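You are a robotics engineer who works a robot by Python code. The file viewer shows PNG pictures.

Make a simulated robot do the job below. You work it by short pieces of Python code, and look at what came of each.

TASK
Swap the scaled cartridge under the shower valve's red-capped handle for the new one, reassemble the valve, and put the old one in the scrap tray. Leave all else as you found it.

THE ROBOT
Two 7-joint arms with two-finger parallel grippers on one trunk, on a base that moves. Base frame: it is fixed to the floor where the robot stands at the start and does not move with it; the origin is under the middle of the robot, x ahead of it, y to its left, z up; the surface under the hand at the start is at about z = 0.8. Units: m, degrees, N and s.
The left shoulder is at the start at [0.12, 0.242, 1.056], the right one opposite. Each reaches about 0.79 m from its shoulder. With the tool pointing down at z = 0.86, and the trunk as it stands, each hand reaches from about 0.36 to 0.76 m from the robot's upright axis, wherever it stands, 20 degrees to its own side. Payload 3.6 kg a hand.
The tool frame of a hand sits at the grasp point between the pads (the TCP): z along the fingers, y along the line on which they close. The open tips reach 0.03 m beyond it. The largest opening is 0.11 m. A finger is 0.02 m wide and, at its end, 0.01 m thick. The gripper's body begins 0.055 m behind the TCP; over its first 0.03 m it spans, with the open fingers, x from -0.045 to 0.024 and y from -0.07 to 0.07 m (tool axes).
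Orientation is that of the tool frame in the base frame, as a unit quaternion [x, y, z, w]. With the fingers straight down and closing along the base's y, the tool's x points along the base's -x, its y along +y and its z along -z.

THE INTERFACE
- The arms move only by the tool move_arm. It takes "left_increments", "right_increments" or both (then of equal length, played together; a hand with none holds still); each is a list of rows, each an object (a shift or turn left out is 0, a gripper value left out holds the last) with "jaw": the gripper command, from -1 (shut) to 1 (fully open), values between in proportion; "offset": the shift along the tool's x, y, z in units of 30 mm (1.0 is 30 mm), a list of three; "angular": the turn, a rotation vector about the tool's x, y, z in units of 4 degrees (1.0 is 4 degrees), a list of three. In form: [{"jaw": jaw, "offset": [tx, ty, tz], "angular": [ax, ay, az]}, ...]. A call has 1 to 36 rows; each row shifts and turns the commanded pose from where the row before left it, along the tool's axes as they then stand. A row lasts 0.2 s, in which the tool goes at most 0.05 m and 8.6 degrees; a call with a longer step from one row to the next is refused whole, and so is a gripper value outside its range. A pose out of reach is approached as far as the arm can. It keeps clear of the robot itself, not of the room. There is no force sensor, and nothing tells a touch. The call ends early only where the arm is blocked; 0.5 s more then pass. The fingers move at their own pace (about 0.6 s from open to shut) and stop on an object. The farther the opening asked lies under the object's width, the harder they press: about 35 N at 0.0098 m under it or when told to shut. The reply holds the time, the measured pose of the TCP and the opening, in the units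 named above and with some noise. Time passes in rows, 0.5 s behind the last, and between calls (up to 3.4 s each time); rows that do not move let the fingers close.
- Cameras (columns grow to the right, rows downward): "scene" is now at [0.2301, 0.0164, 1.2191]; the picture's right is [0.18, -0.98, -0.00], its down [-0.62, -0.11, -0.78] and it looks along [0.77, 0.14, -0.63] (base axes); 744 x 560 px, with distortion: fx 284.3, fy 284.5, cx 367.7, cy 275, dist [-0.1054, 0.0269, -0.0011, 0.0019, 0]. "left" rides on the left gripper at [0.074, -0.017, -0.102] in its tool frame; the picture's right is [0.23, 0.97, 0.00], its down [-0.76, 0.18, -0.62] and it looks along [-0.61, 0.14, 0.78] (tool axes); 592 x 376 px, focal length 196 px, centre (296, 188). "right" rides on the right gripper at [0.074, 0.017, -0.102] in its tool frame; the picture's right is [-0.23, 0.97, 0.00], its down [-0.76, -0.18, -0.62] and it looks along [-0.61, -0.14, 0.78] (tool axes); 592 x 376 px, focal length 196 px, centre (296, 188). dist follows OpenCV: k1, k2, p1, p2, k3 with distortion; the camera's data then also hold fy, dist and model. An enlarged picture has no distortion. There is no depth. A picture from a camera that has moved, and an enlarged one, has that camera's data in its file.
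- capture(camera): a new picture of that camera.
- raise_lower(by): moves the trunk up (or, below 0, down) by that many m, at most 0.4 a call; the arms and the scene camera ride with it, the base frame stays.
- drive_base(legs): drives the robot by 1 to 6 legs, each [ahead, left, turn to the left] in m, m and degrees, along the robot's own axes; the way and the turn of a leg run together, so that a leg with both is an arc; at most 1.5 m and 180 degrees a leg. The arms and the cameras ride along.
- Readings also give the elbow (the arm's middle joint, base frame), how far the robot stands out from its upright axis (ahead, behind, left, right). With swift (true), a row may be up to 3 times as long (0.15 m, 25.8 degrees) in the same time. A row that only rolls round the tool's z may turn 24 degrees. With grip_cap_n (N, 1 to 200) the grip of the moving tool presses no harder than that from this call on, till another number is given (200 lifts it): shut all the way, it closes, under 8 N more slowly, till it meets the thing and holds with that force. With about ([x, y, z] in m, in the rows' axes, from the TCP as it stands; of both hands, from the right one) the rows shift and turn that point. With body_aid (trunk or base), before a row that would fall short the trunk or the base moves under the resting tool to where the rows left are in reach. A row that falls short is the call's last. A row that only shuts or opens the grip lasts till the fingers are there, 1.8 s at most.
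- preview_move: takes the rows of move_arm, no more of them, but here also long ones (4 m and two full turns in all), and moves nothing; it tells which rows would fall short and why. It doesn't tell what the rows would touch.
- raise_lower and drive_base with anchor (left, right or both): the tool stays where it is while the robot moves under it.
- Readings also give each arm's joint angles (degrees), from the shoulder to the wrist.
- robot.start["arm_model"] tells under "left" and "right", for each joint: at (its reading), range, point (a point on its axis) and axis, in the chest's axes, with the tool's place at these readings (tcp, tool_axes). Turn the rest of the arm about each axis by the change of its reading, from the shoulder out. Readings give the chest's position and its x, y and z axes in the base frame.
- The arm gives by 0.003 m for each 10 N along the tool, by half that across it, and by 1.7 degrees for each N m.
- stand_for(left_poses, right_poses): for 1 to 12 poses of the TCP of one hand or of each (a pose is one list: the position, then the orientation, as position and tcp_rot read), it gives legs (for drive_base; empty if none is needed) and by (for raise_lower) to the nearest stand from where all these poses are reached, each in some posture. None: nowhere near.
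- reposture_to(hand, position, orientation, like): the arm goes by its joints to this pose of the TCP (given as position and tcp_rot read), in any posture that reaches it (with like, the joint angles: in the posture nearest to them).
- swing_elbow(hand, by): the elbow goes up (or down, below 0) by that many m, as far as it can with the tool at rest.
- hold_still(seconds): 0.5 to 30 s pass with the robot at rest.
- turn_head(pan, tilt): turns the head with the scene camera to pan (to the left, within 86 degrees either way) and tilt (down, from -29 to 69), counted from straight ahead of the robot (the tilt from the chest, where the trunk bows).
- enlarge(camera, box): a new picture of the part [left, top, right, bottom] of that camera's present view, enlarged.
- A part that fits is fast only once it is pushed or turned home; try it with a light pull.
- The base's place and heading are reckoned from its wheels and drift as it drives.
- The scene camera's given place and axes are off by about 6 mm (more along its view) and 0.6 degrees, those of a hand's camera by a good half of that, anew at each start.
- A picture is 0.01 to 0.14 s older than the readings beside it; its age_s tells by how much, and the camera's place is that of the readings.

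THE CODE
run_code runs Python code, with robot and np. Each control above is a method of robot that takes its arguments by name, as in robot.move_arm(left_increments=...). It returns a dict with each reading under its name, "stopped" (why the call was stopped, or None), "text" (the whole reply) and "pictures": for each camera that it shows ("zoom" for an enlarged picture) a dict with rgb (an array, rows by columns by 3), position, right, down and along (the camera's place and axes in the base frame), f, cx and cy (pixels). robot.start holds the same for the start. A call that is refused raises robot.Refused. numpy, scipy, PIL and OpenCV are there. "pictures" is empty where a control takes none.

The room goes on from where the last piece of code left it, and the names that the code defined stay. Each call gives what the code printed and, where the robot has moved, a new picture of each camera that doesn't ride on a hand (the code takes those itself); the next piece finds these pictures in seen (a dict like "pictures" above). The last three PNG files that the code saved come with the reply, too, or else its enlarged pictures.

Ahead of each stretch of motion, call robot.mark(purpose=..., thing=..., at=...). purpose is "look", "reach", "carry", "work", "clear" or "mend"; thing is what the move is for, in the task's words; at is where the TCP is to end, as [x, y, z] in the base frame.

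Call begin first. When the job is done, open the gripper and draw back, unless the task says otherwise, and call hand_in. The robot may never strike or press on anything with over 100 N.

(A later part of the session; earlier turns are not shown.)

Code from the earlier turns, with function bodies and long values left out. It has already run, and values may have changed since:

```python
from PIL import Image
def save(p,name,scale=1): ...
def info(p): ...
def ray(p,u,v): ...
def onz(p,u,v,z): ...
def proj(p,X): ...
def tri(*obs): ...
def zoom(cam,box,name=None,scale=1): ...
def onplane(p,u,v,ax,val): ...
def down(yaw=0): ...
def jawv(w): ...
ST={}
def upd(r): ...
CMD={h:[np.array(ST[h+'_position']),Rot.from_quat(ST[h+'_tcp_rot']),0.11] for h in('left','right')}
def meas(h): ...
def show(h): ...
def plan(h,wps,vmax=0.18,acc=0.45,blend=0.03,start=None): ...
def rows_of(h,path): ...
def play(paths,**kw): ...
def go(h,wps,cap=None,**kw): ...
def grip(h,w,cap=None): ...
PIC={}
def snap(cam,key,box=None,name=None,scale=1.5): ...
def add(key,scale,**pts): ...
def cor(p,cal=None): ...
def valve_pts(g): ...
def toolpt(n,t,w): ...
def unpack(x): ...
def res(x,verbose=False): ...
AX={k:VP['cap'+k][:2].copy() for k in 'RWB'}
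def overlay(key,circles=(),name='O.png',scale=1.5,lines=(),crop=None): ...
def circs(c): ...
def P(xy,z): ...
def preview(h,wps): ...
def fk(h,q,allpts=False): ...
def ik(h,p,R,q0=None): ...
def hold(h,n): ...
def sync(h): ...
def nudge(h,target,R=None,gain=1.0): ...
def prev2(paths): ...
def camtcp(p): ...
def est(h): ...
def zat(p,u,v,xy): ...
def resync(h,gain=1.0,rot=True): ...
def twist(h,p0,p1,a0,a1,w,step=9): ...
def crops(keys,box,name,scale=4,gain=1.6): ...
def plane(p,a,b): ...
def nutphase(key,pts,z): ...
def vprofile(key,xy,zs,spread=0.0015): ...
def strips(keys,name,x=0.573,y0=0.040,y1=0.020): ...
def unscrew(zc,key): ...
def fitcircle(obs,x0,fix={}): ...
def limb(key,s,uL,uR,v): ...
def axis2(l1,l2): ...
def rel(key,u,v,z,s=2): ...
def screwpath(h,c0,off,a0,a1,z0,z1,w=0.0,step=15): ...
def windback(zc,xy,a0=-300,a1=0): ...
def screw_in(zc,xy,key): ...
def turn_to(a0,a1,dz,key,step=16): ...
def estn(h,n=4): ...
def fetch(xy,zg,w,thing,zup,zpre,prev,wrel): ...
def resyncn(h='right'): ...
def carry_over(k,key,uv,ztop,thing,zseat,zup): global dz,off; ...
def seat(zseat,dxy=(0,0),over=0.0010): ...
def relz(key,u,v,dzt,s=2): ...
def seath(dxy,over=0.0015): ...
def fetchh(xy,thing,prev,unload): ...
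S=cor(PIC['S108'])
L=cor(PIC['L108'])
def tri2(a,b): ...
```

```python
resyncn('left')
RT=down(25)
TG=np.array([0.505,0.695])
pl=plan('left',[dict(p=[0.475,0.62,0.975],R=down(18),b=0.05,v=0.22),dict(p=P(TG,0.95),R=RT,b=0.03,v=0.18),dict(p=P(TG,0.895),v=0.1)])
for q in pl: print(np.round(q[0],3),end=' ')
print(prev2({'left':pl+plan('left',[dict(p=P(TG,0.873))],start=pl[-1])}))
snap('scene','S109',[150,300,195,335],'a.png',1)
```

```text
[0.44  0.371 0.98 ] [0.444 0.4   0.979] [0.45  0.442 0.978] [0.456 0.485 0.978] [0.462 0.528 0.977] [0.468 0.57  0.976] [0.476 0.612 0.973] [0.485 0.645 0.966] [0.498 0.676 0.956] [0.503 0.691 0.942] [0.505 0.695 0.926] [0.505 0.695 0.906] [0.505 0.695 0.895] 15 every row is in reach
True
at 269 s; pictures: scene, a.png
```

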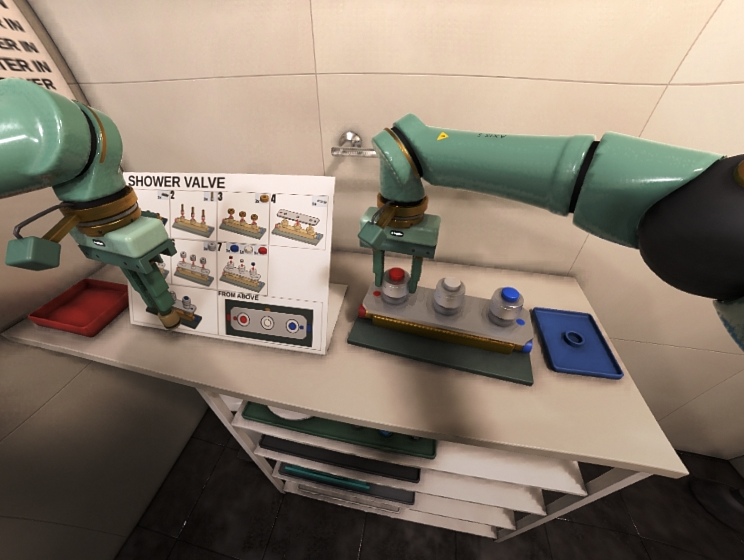

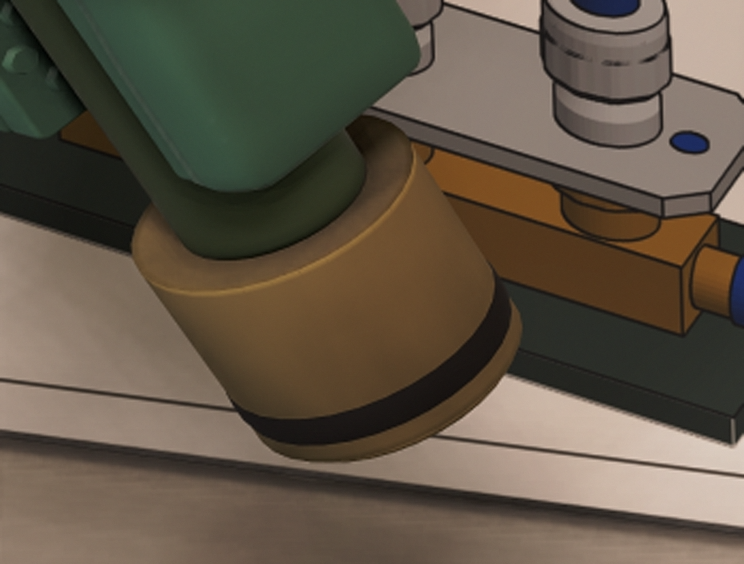

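```python
p0=CMD['right'][0].copy();R=CMD['right'][1]
robot.mark(purpose='clear',thing='red-capped handle',at=[0.47,-0.15,1.01])
p1=p0+np.array([0,0,0.005])
play({'right':[(p1,R,0.0),(p1,R,0.066),(p1,R,0.066)]})
resyncn();p0=CMD['right'][0].copy()
pr=plan('right',[dict(p=[p0[0],p0[1],0.995],b=0.015,v=0.12),dict(p=[0.47,-0.15,1.01],w=0.08,v=0.2)])
print(len(pr),[np.round(q[0],3).tolist() for q in pr])
resyncn('left')
pl=plan('left',[dict(p=[0.475,0.62,0.975],R=down(18),b=0.05,v=0.22),dict(p=P(TG,0.95),R=RT,b=0.03,v=0.18),dict(p=P(TG,0.895),v=0.1)])
play({'right':pr})
robot.mark(purpose='carry',thing='old cartridge to the scrap tray',at=[0.505,0.695,0.877])
play({'left':pl})
print(estn('left'))
snap('scene','S110',[0,240,160,350],'a.png',1.5)
snap('left','L110',None,'b.png',2)
```

```text
right t=269.8 pos [0.5946 0.0421 0.9306] err mm [-1.7  0.4 -0.7] rot [ 0.11 -0.34 -5.96] open 0.066 stop None chest [0.102, -0.0001, 1.0628] base [-0.0003, -0.0012, -0.1]
11 [[0.595, 0.041, 0.941], [0.595, 0.041, 0.962], [0.595, 0.041, 0.984], [0.588, 0.03, 0.996], [0.569, 0.001, 0.998], [0.549, -0.03, 1.001], [0.529, -0.06, 1.003], [0.509, -0.091, 1.005], [0.489, -0.121, 1.008], [0.475, -0.142, 1.009], [0.47, -0.15, 1.01]]
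right t=272.5 pos [ 0.4687 -0.1508  1.0078] err mm [-1.3 -0.8 -2.2] rot [ 0.11 -0.46 -5.84] open 0.0799 stop None chest [0.1047, -0.0005, 1.0574] base [-0.0003, -0.0012, -0.1]
left t=275.6 pos [0.5042 0.6951 0.8982] err mm [-0.8  0.1  3.2] rot [ 0.23  0.   25.29] open 0.0152 stop None chest [0.103, 0.0001, 1.0587] base [-0.0003, -0.0012, -0.1]
[0.5039 0.6946 0.8977]
at 276 s; pictures: scene, a.png, b.png
```

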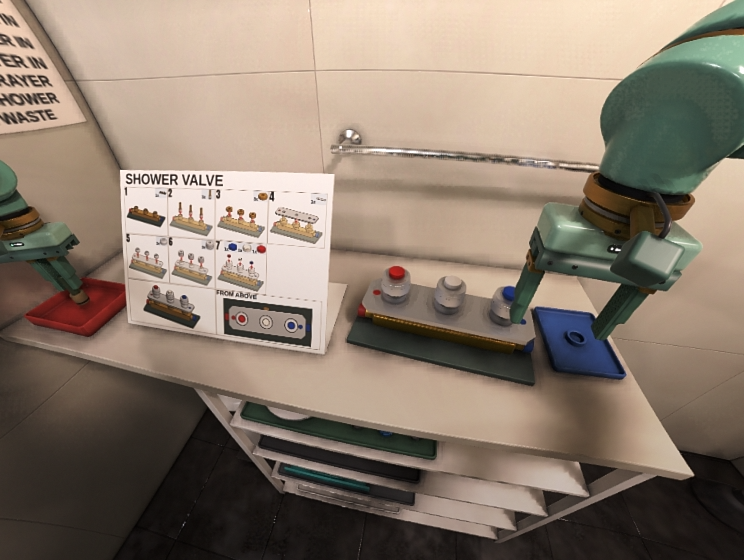

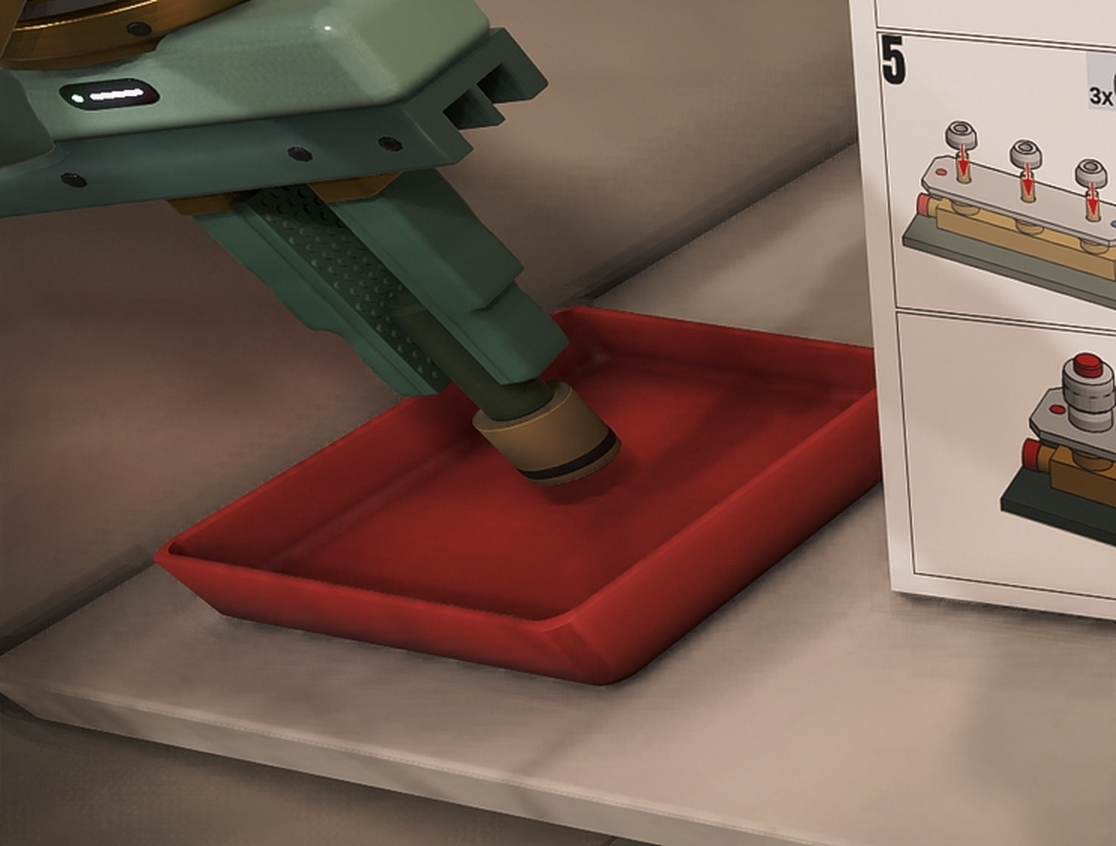

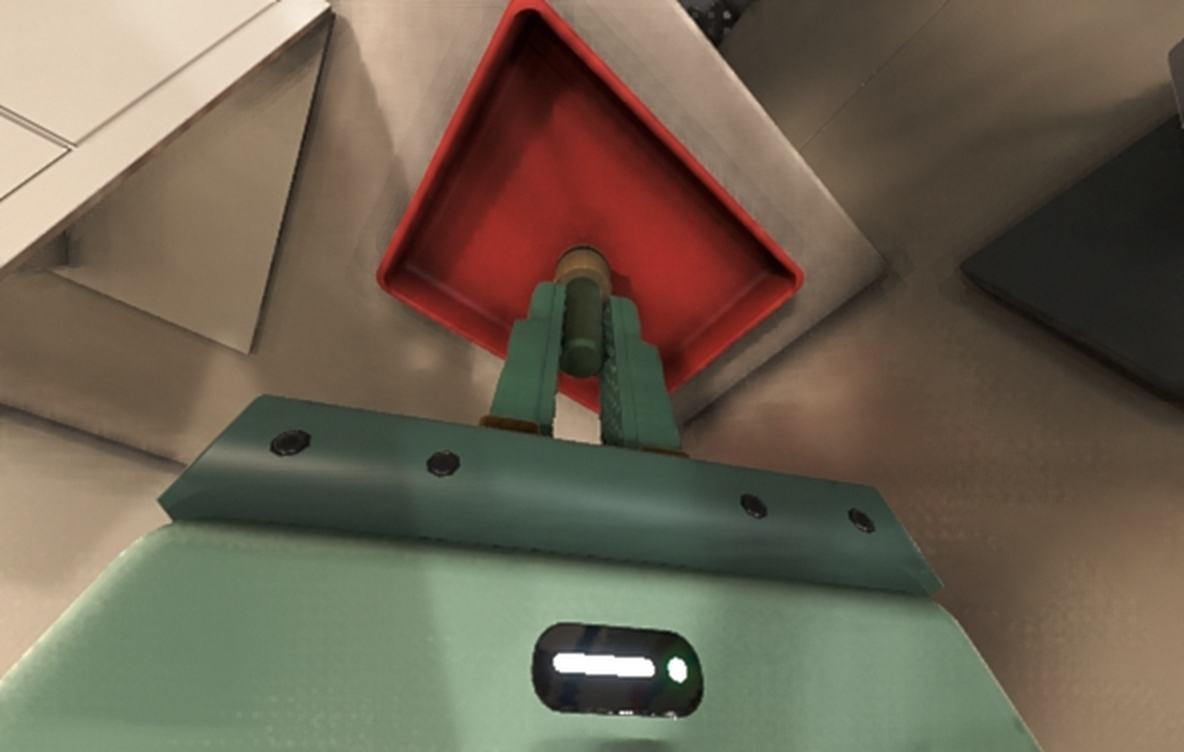

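```python
e=estn('left')
snap('scene','S111',[55,280,105,318])
overlay('S111',[(e[:2],e[2]-0.072,0.014),(e[:2],e[2],0.008),(e[:2],0.805,0.014)],'a.png',1.3)
S=cor(PIC['S110']);L=cor(PIC['L110'])
print('rim NR',tri((S,548/1.5,625/1.5),(L,528/2,0)))
print('rim NL',tri((S,158/1.5,555/1.5),(L,801/2,278/2)))
print('floor NL',tri((S,240/1.5,585/1.5),(L,757/2,272/2)))
snap('left','L111',[196,60,396,187],'b.png',2)
```

```text
rim NR (array([0.444 , 0.6261, 0.8289]), [0.0, 0.0])
rim NL (array([0.4442, 0.7759, 0.8292]), [0.0001, 0.0001])
floor NL (array([0.4533, 0.7722, 0.8083]), [0.0033, 0.0033])
at 276 s; pictures: a.png, b.png
```

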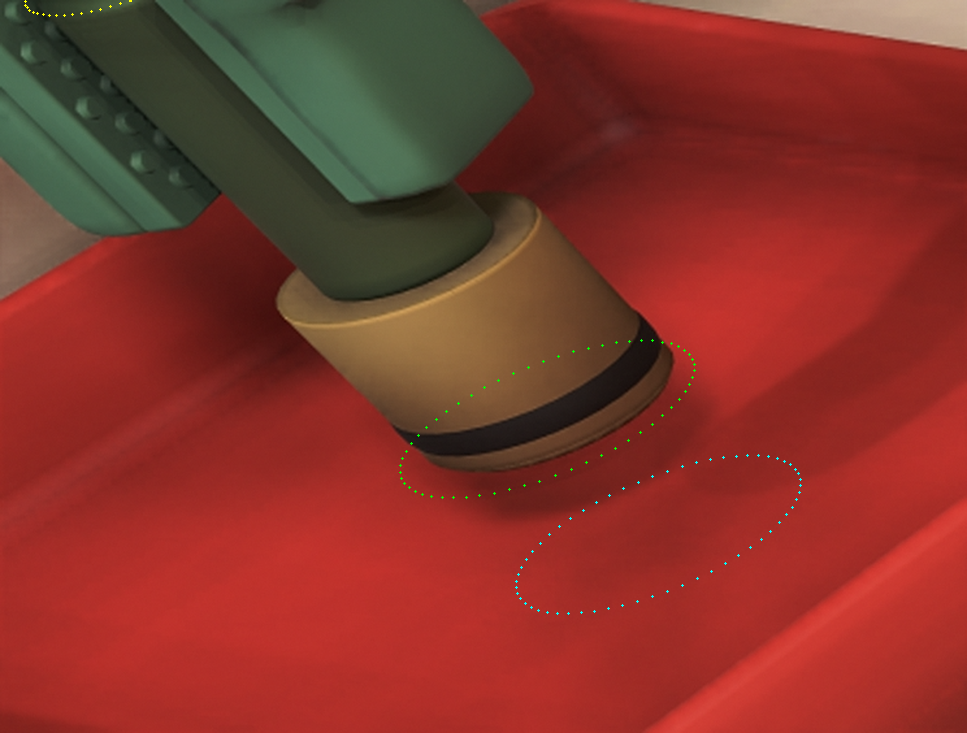

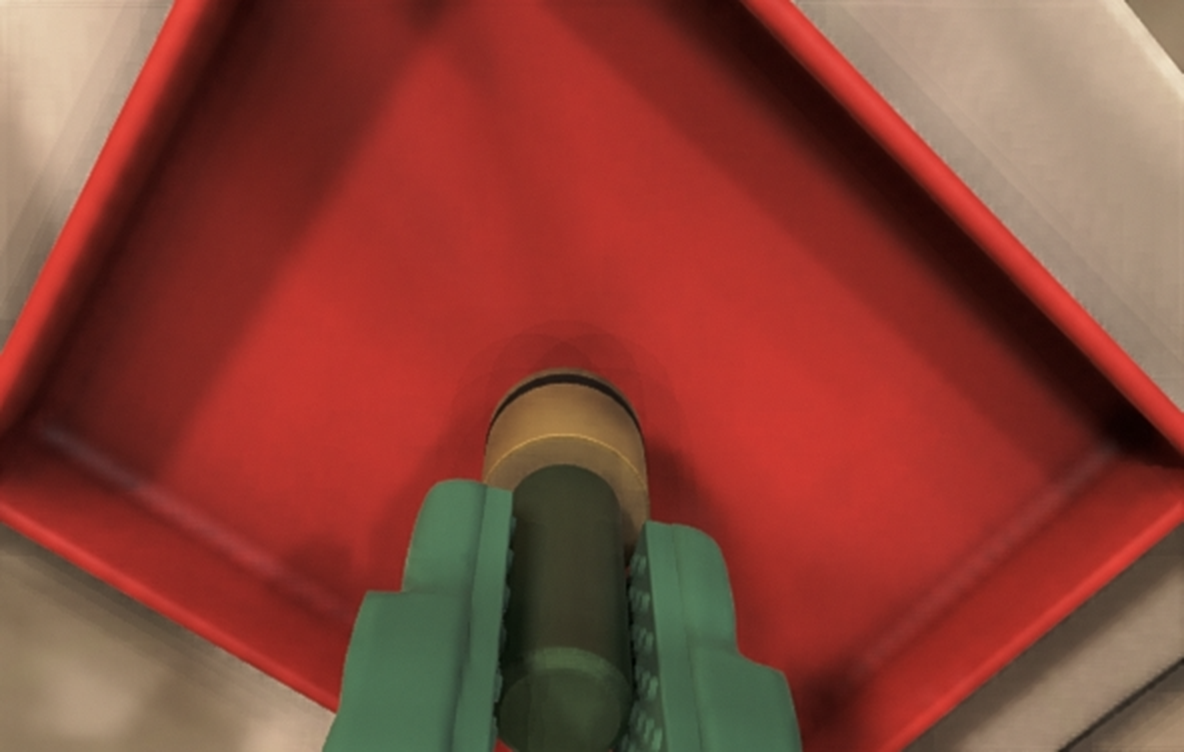

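```python
resyncn('left');p0=CMD['left'][0].copy()
go('left',[dict(p=[p0[0],p0[1],0.883],v=0.05,b=0.001),dict(p=[p0[0],p0[1],0.8735],v=0.015)])
e=estn('left');print(e,CMD['left'][0])
snap('scene','S112',[55,285,105,323])
overlay('S112',[(e[:2],e[2]-0.072,0.012)],'a.png',1.3)
```

```text
left t=276.8 pos [0.5044 0.6954 0.8769] err mm [0.5 0.8 3.4] rot [ 0.23 -0.35 25.29] open 0.0152 stop None chest [0.1023, 0.0001, 1.0595] base [-0.0003, -0.0012, -0.1]
[0.5046 0.6953 0.8769] [0.5039 0.6946 0.8735]
at 277 s; pictures: scene, a.png
```

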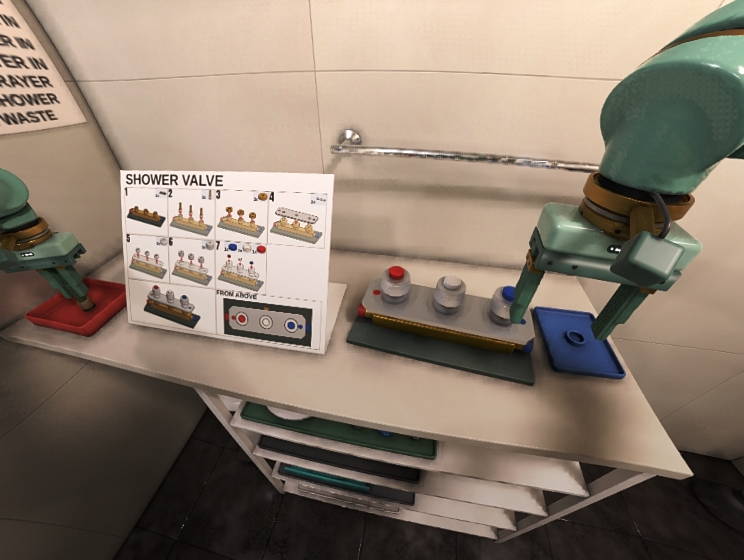

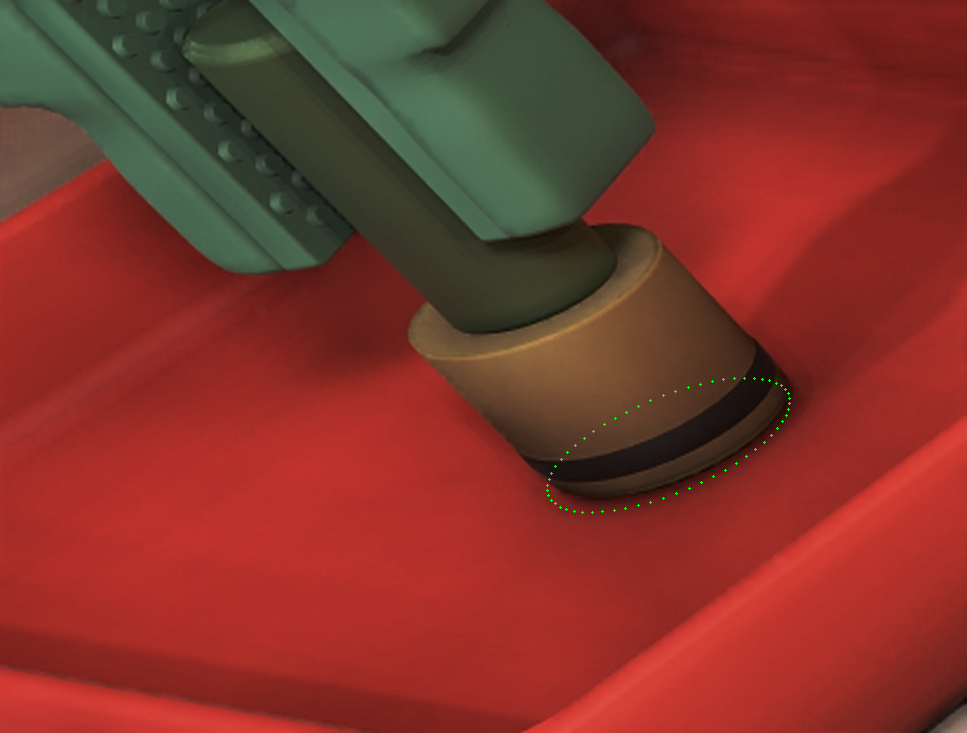

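```python
p0=CMD['left'][0].copy();R=CMD['left'][1]
robot.mark(purpose='clear',thing='old cartridge',at=[0.40,0.50,1.01])
p1=p0+np.array([0,0,0.002])
play({'left':[(p1,R,0.0),(p1,R,0.05),(p1,R,0.05)]})
snap('scene','S113',[55,285,105,323],'a.png',1)
resyncn('left');p0=CMD['left'][0].copy()
pl=plan('left',[dict(p=[p0[0],p0[1],0.955],b=0.02,v=0.12),dict(p=[0.40,0.50,1.01],R=down(10),w=0.08,v=0.2)])
if prev2({'left':pl}): play({'left':pl})
snap('scene','S114',[10,255,150,360],'b.png',1.3)
snap('scene','S115',[335,240,555,400],'c.png',1.6)
```

```text
left t=278.0 pos [0.504  0.6953 0.874 ] err mm [ 0.1  0.7 -1.5] rot [ 0.35 -0.35 25.29] open 0.0499 stop None chest [0.1028, -0.0005, 1.0582] base [-0.0003, -0.0012, -0.1]
11 every row is in reach
left t=283.2 pos [0.4019 0.4999 1.0102] err mm [ 1.9 -0.1  0.2] rot [ 0.11  0.11 10.33] open 0.0799 stop None chest [0.1033, 0.0001, 1.0564] base [-0.0003, -0.0012, -0.1]
at 283 s; pictures: scene, a.png, b.png, c.png
```

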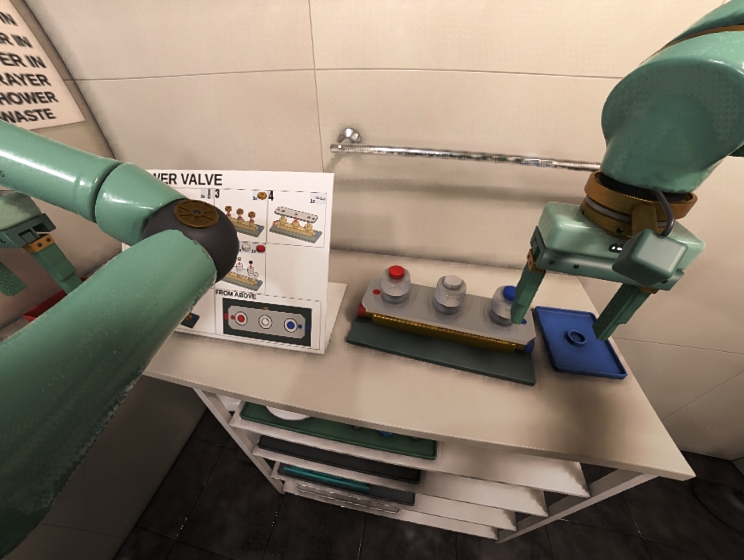

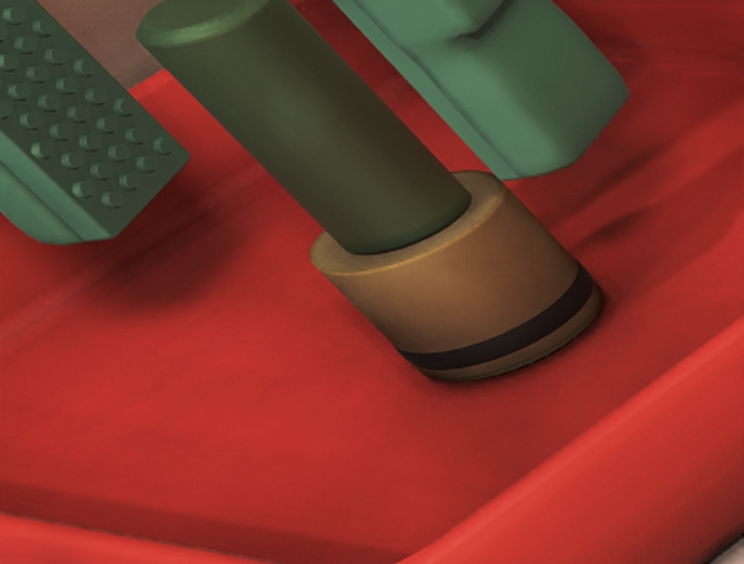

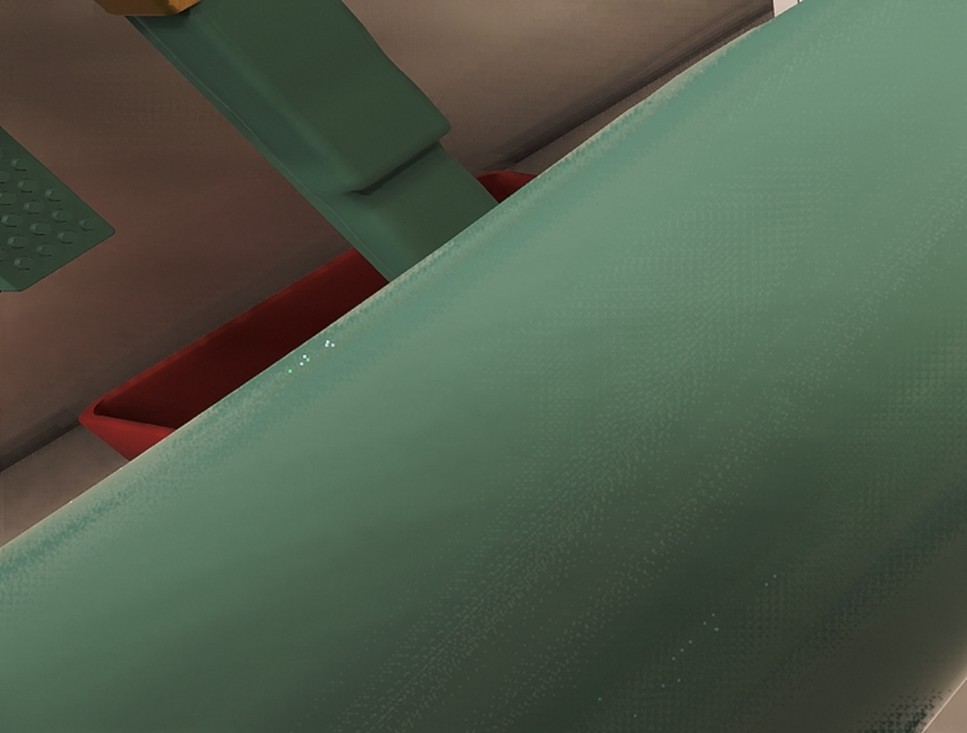

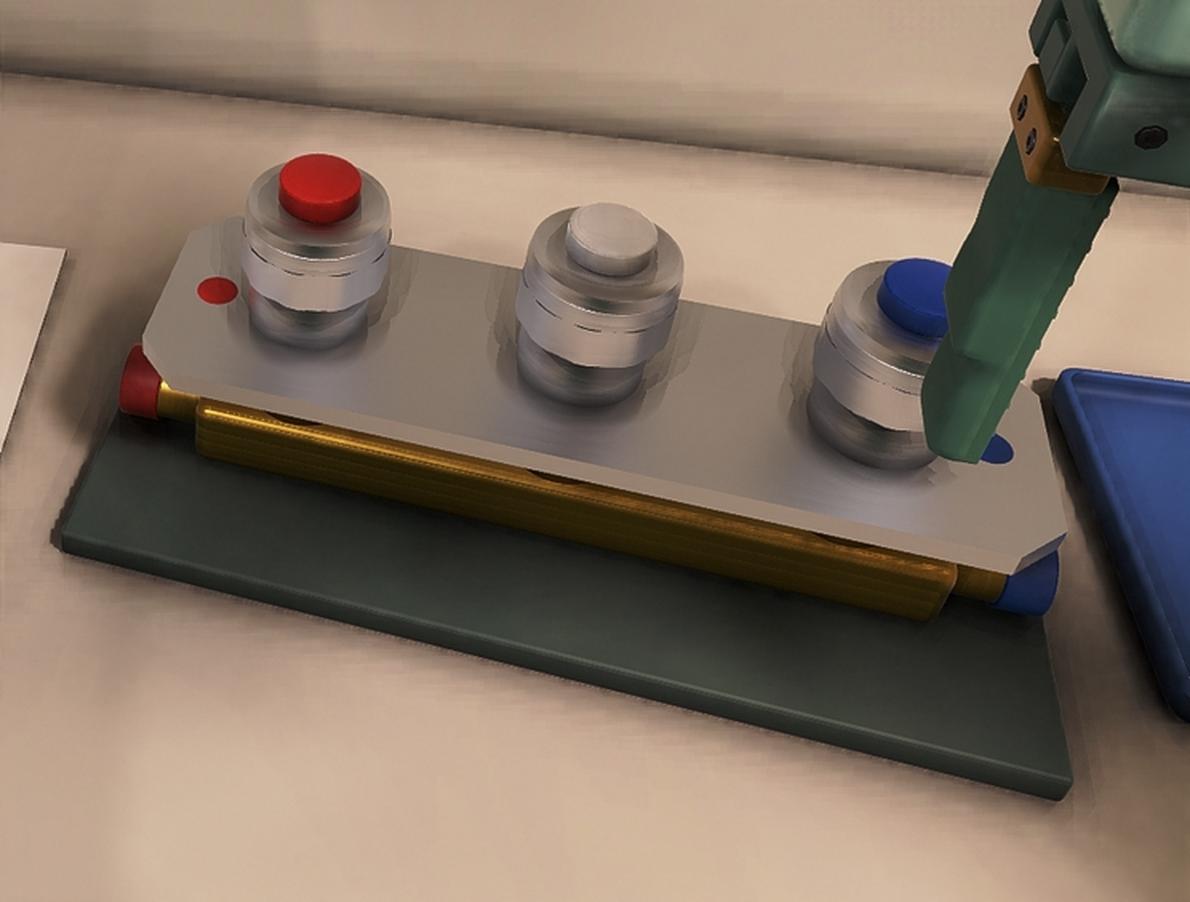

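```python
print({k:ST[k] for k in ST if 'elbow' in k or 'joint angles' in k or 'opening' in k})
snap('left','L116',None,'a.png',2)
snap('right','R116',None,'b.png',2)
a=robot.start['pictures']['scene']['rgb'];b=robot.capture(camera='scene')['pictures']['scene']['rgb']
Image.fromarray(np.concatenate([a,b],1)).save('c.png')
for key,p,uv in [('start',dict(robot.start['pictures']['scene'],cam='scene'),None)]: pass
```

```text
{'left_opening': 0.0799, 'left_joint angles': [105.9, -3.7, 60.9, 106.2, -25.0, -162.6, -20.9], 'left_elbow': [0.4352, 0.2463, 1.0604], 'right_opening': 0.0799, 'right_joint angles': [141.6, 38.0, -104.3, 111.4, -95.8, 106.4, -138.2], 'right_elbow': [0.3436, -0.4118, 1.197]}
at 283 s; pictures: a.png, b.png, c.png
```

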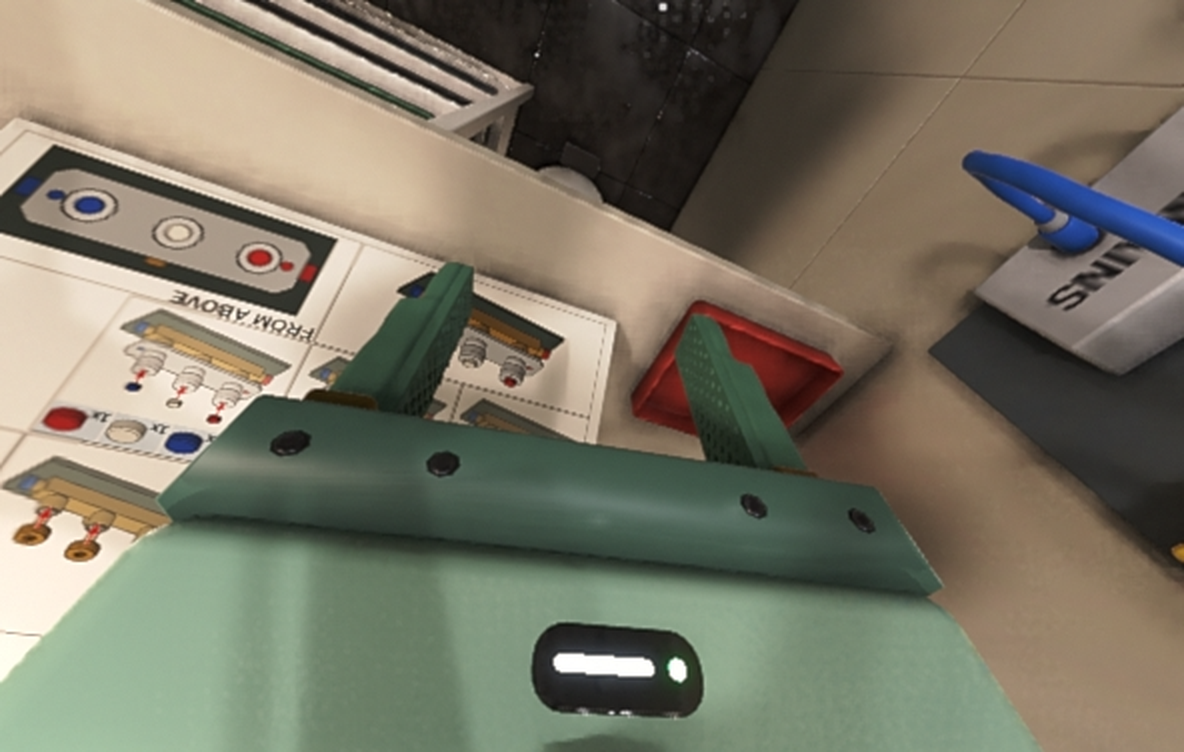

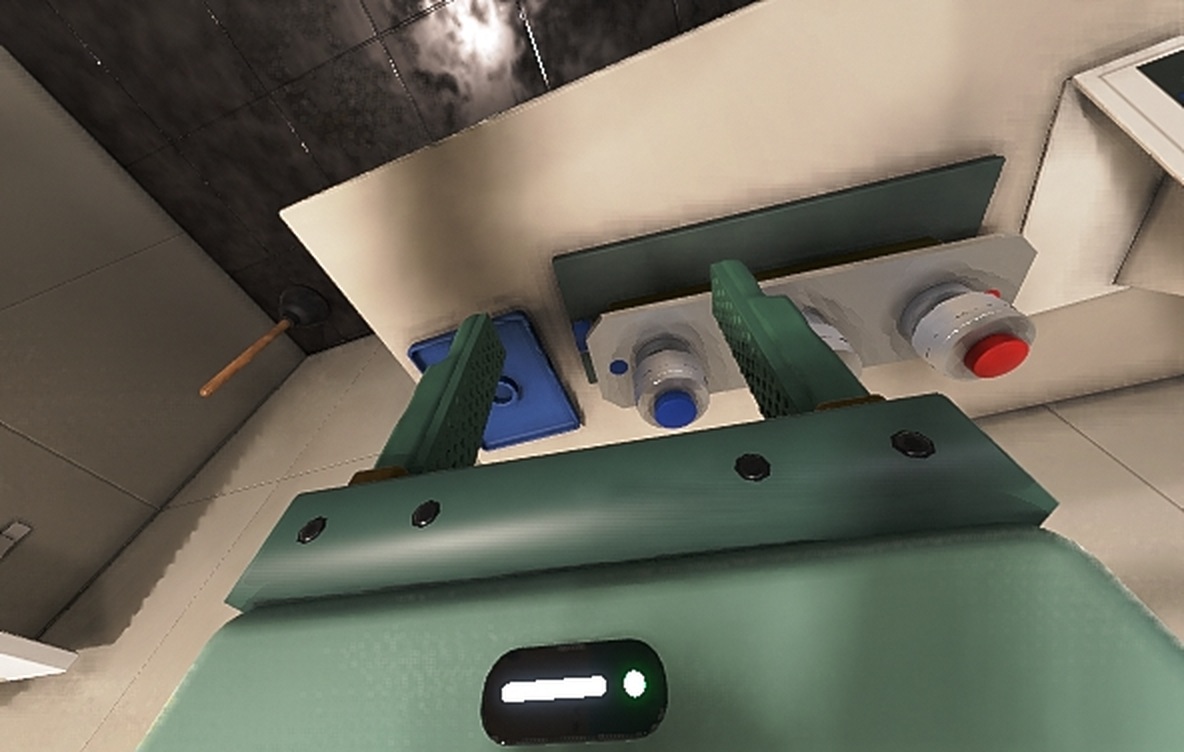

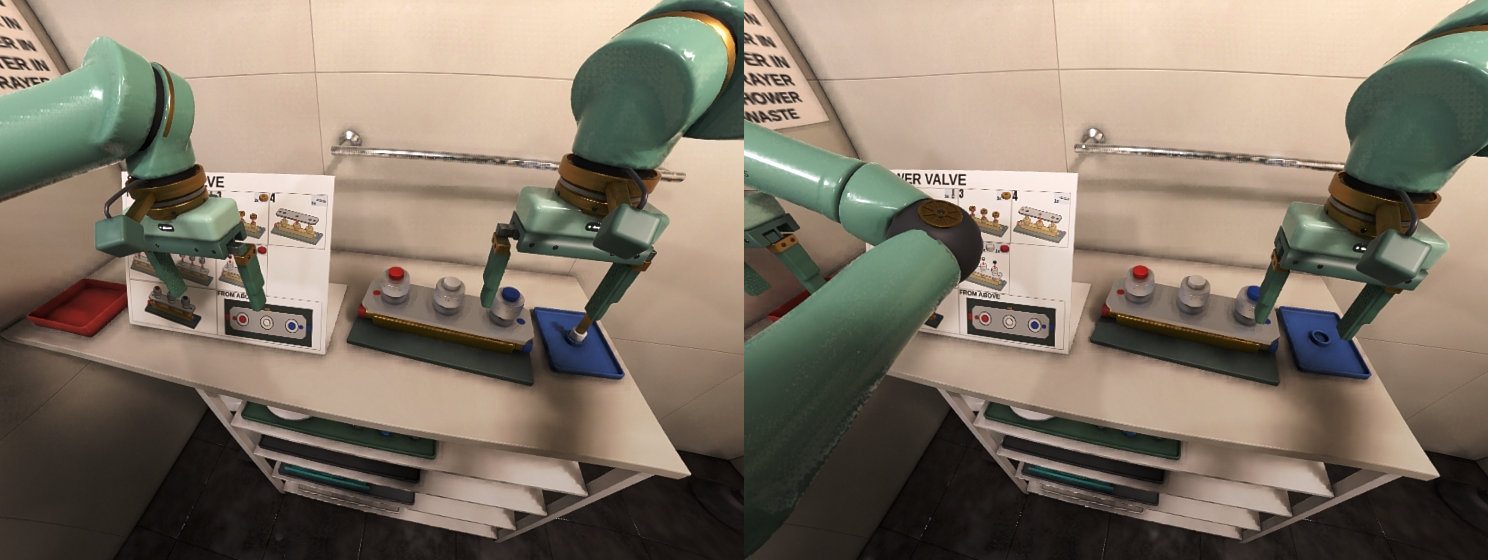

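```python
snap('left','L117',[300,130,450,225])
overlay('L117',[((0.5045,0.6953),0.805,0.012),((0.5045,0.6953),0.877,0.008)],'a.png',2)
L=cor(PIC['L116'])
print(proj(L,np.array([[0.5045,0.6953,0.805],[0.5045,0.6953,0.877]]))*2)
t,R=est('left')
for w in (0.04,0.055):
    print(w,proj(L,np.array([t+R.apply([x,w,z]) for x,z in[(0.01,0.03),(-0.01,0.03),(-0.012,0.0),(-0.012,-0.03)]]))*2)
```

```text
[[724.841  376.26  ]
 [748.1199 428.4593]]
0.04 [[692.7221 310.0827]
 [673.9729 352.3093]
 [686.6194 405.9241]
 [706.8458 475.9494]]
0.055 [[729.2574 317.81  ]
 [708.0477 358.8812]
 [725.879  412.6811]
 [753.5717 482.7202]]
at 283 s; pictures: a.png
```

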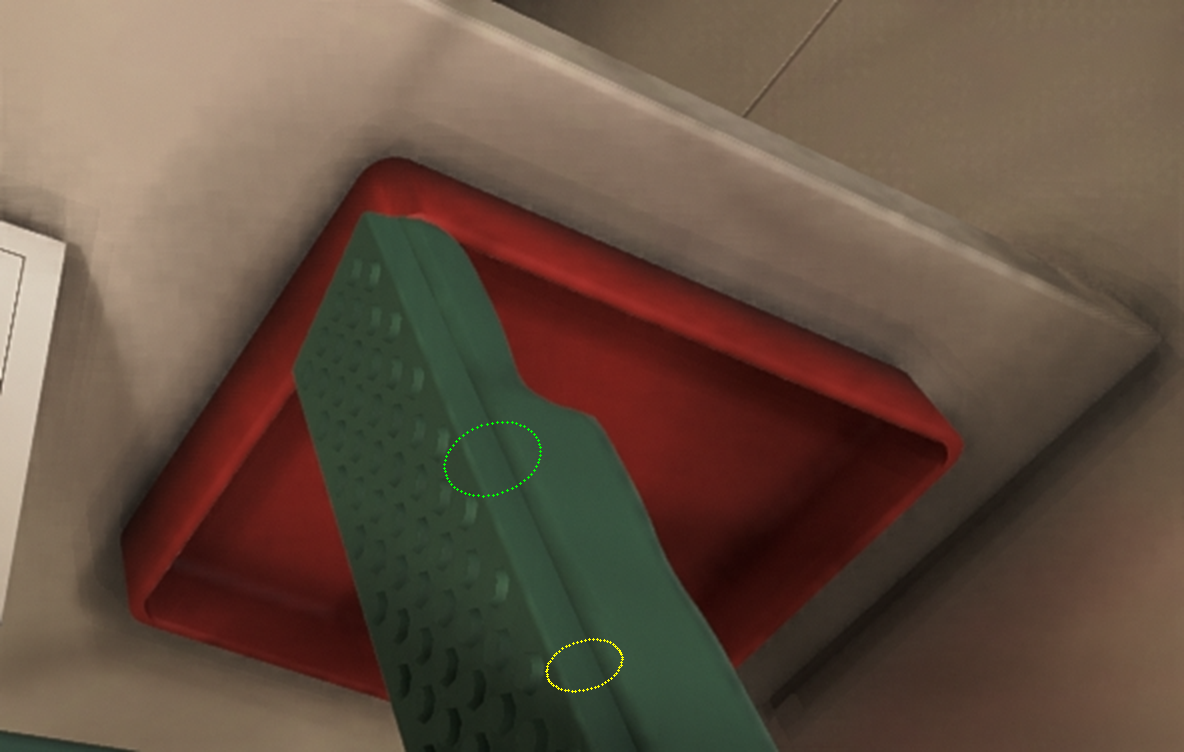

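```python
resync('left',1.0);p0=CMD['left'][0].copy()
robot.mark(purpose='look',thing='old cartridge in the scrap tray',at=p0.tolist())
pl=plan('left',[dict(p=p0,R=down(-8),v=0.18)])
if prev2({'left':pl}): play({'left':pl})
snap('left','L118',[320,110,490,218])
overlay('L118',[((0.5045,0.6953),0.805,0.012),((0.5045,0.6953),0.877,0.008)],'a.png',2)
```

```text
5 every row is in reach
left t=284.7 pos [0.4018 0.4982 1.0099] err mm [-0.6 -1.3  0.1] rot [ 0.   -0.23 -7.8 ] open 0.0799 stop None chest [0.1039, 0.0003, 1.0591] base [-0.0003, -0.0012, -0.1]
at 285 s; pictures: scene, a.png
```

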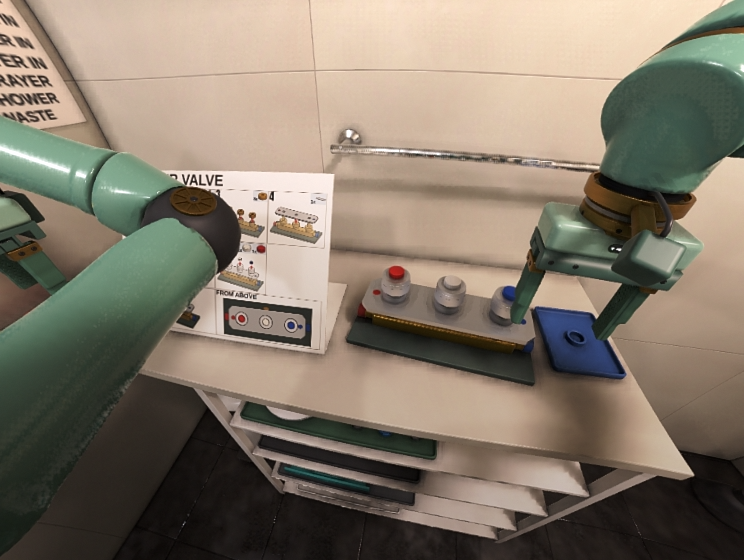

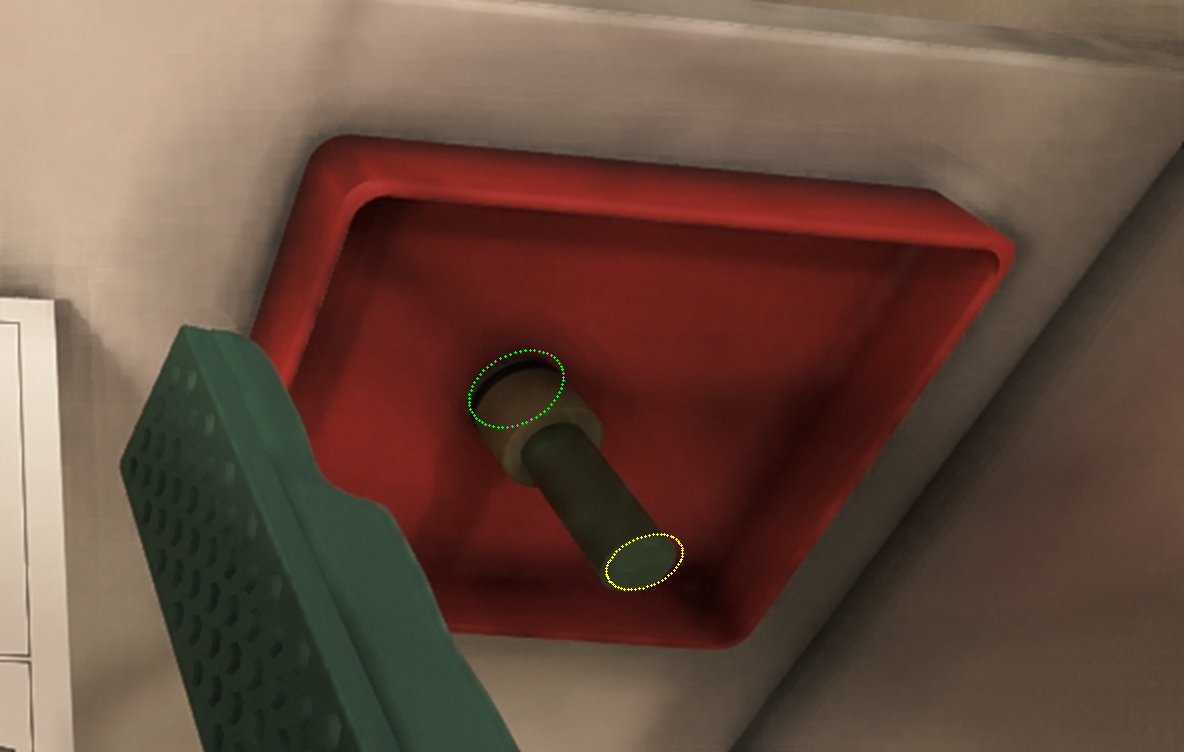

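```python
snap('scene','S119',[360,250,540,345])
overlay('S119',[(AX[k],0.9344,0.0125) for k in 'RWB'],'a.png',1.6)
snap('right','R119',[270,100,550,230])
overlay('R119',[(AX[k],0.9344,0.0125) for k in 'RWB'],'b.png',2)
```

```text
at 285 s; pictures: a.png, b.png
```

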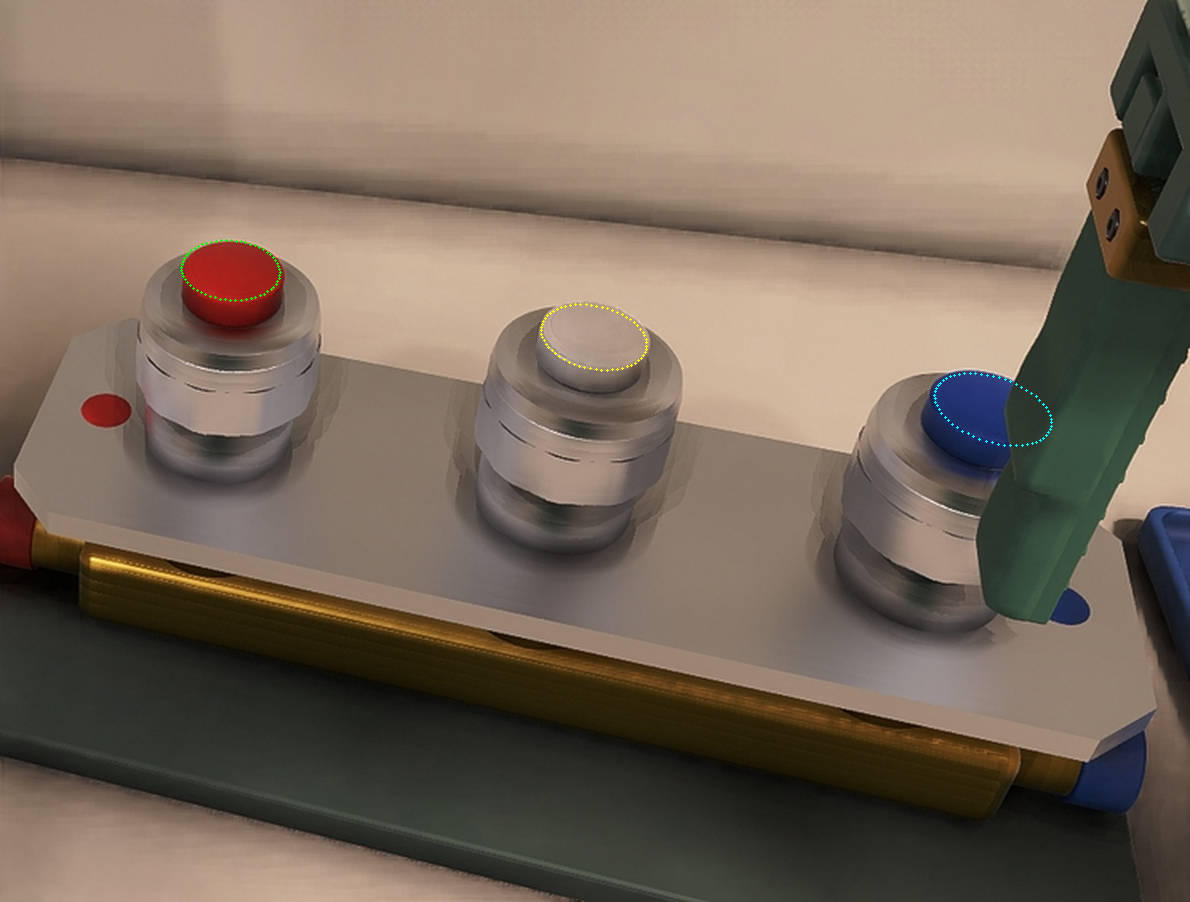

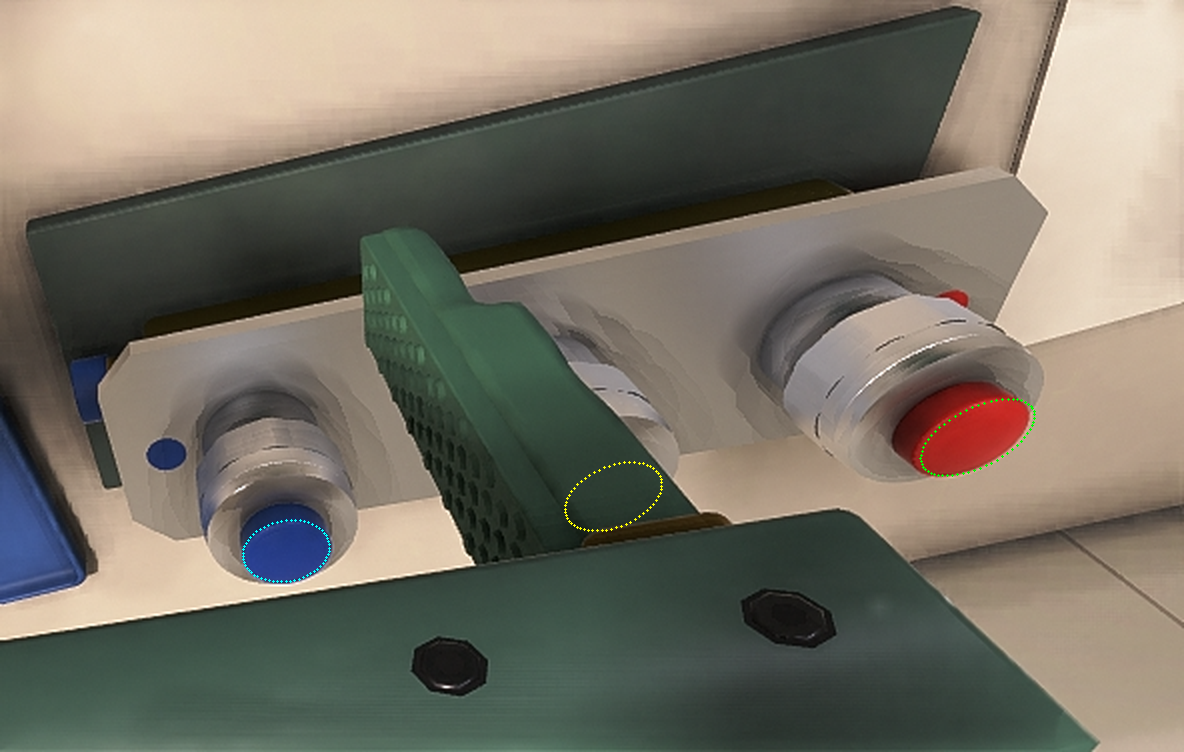

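Request:
hand_in()

```text
Handed in.
```

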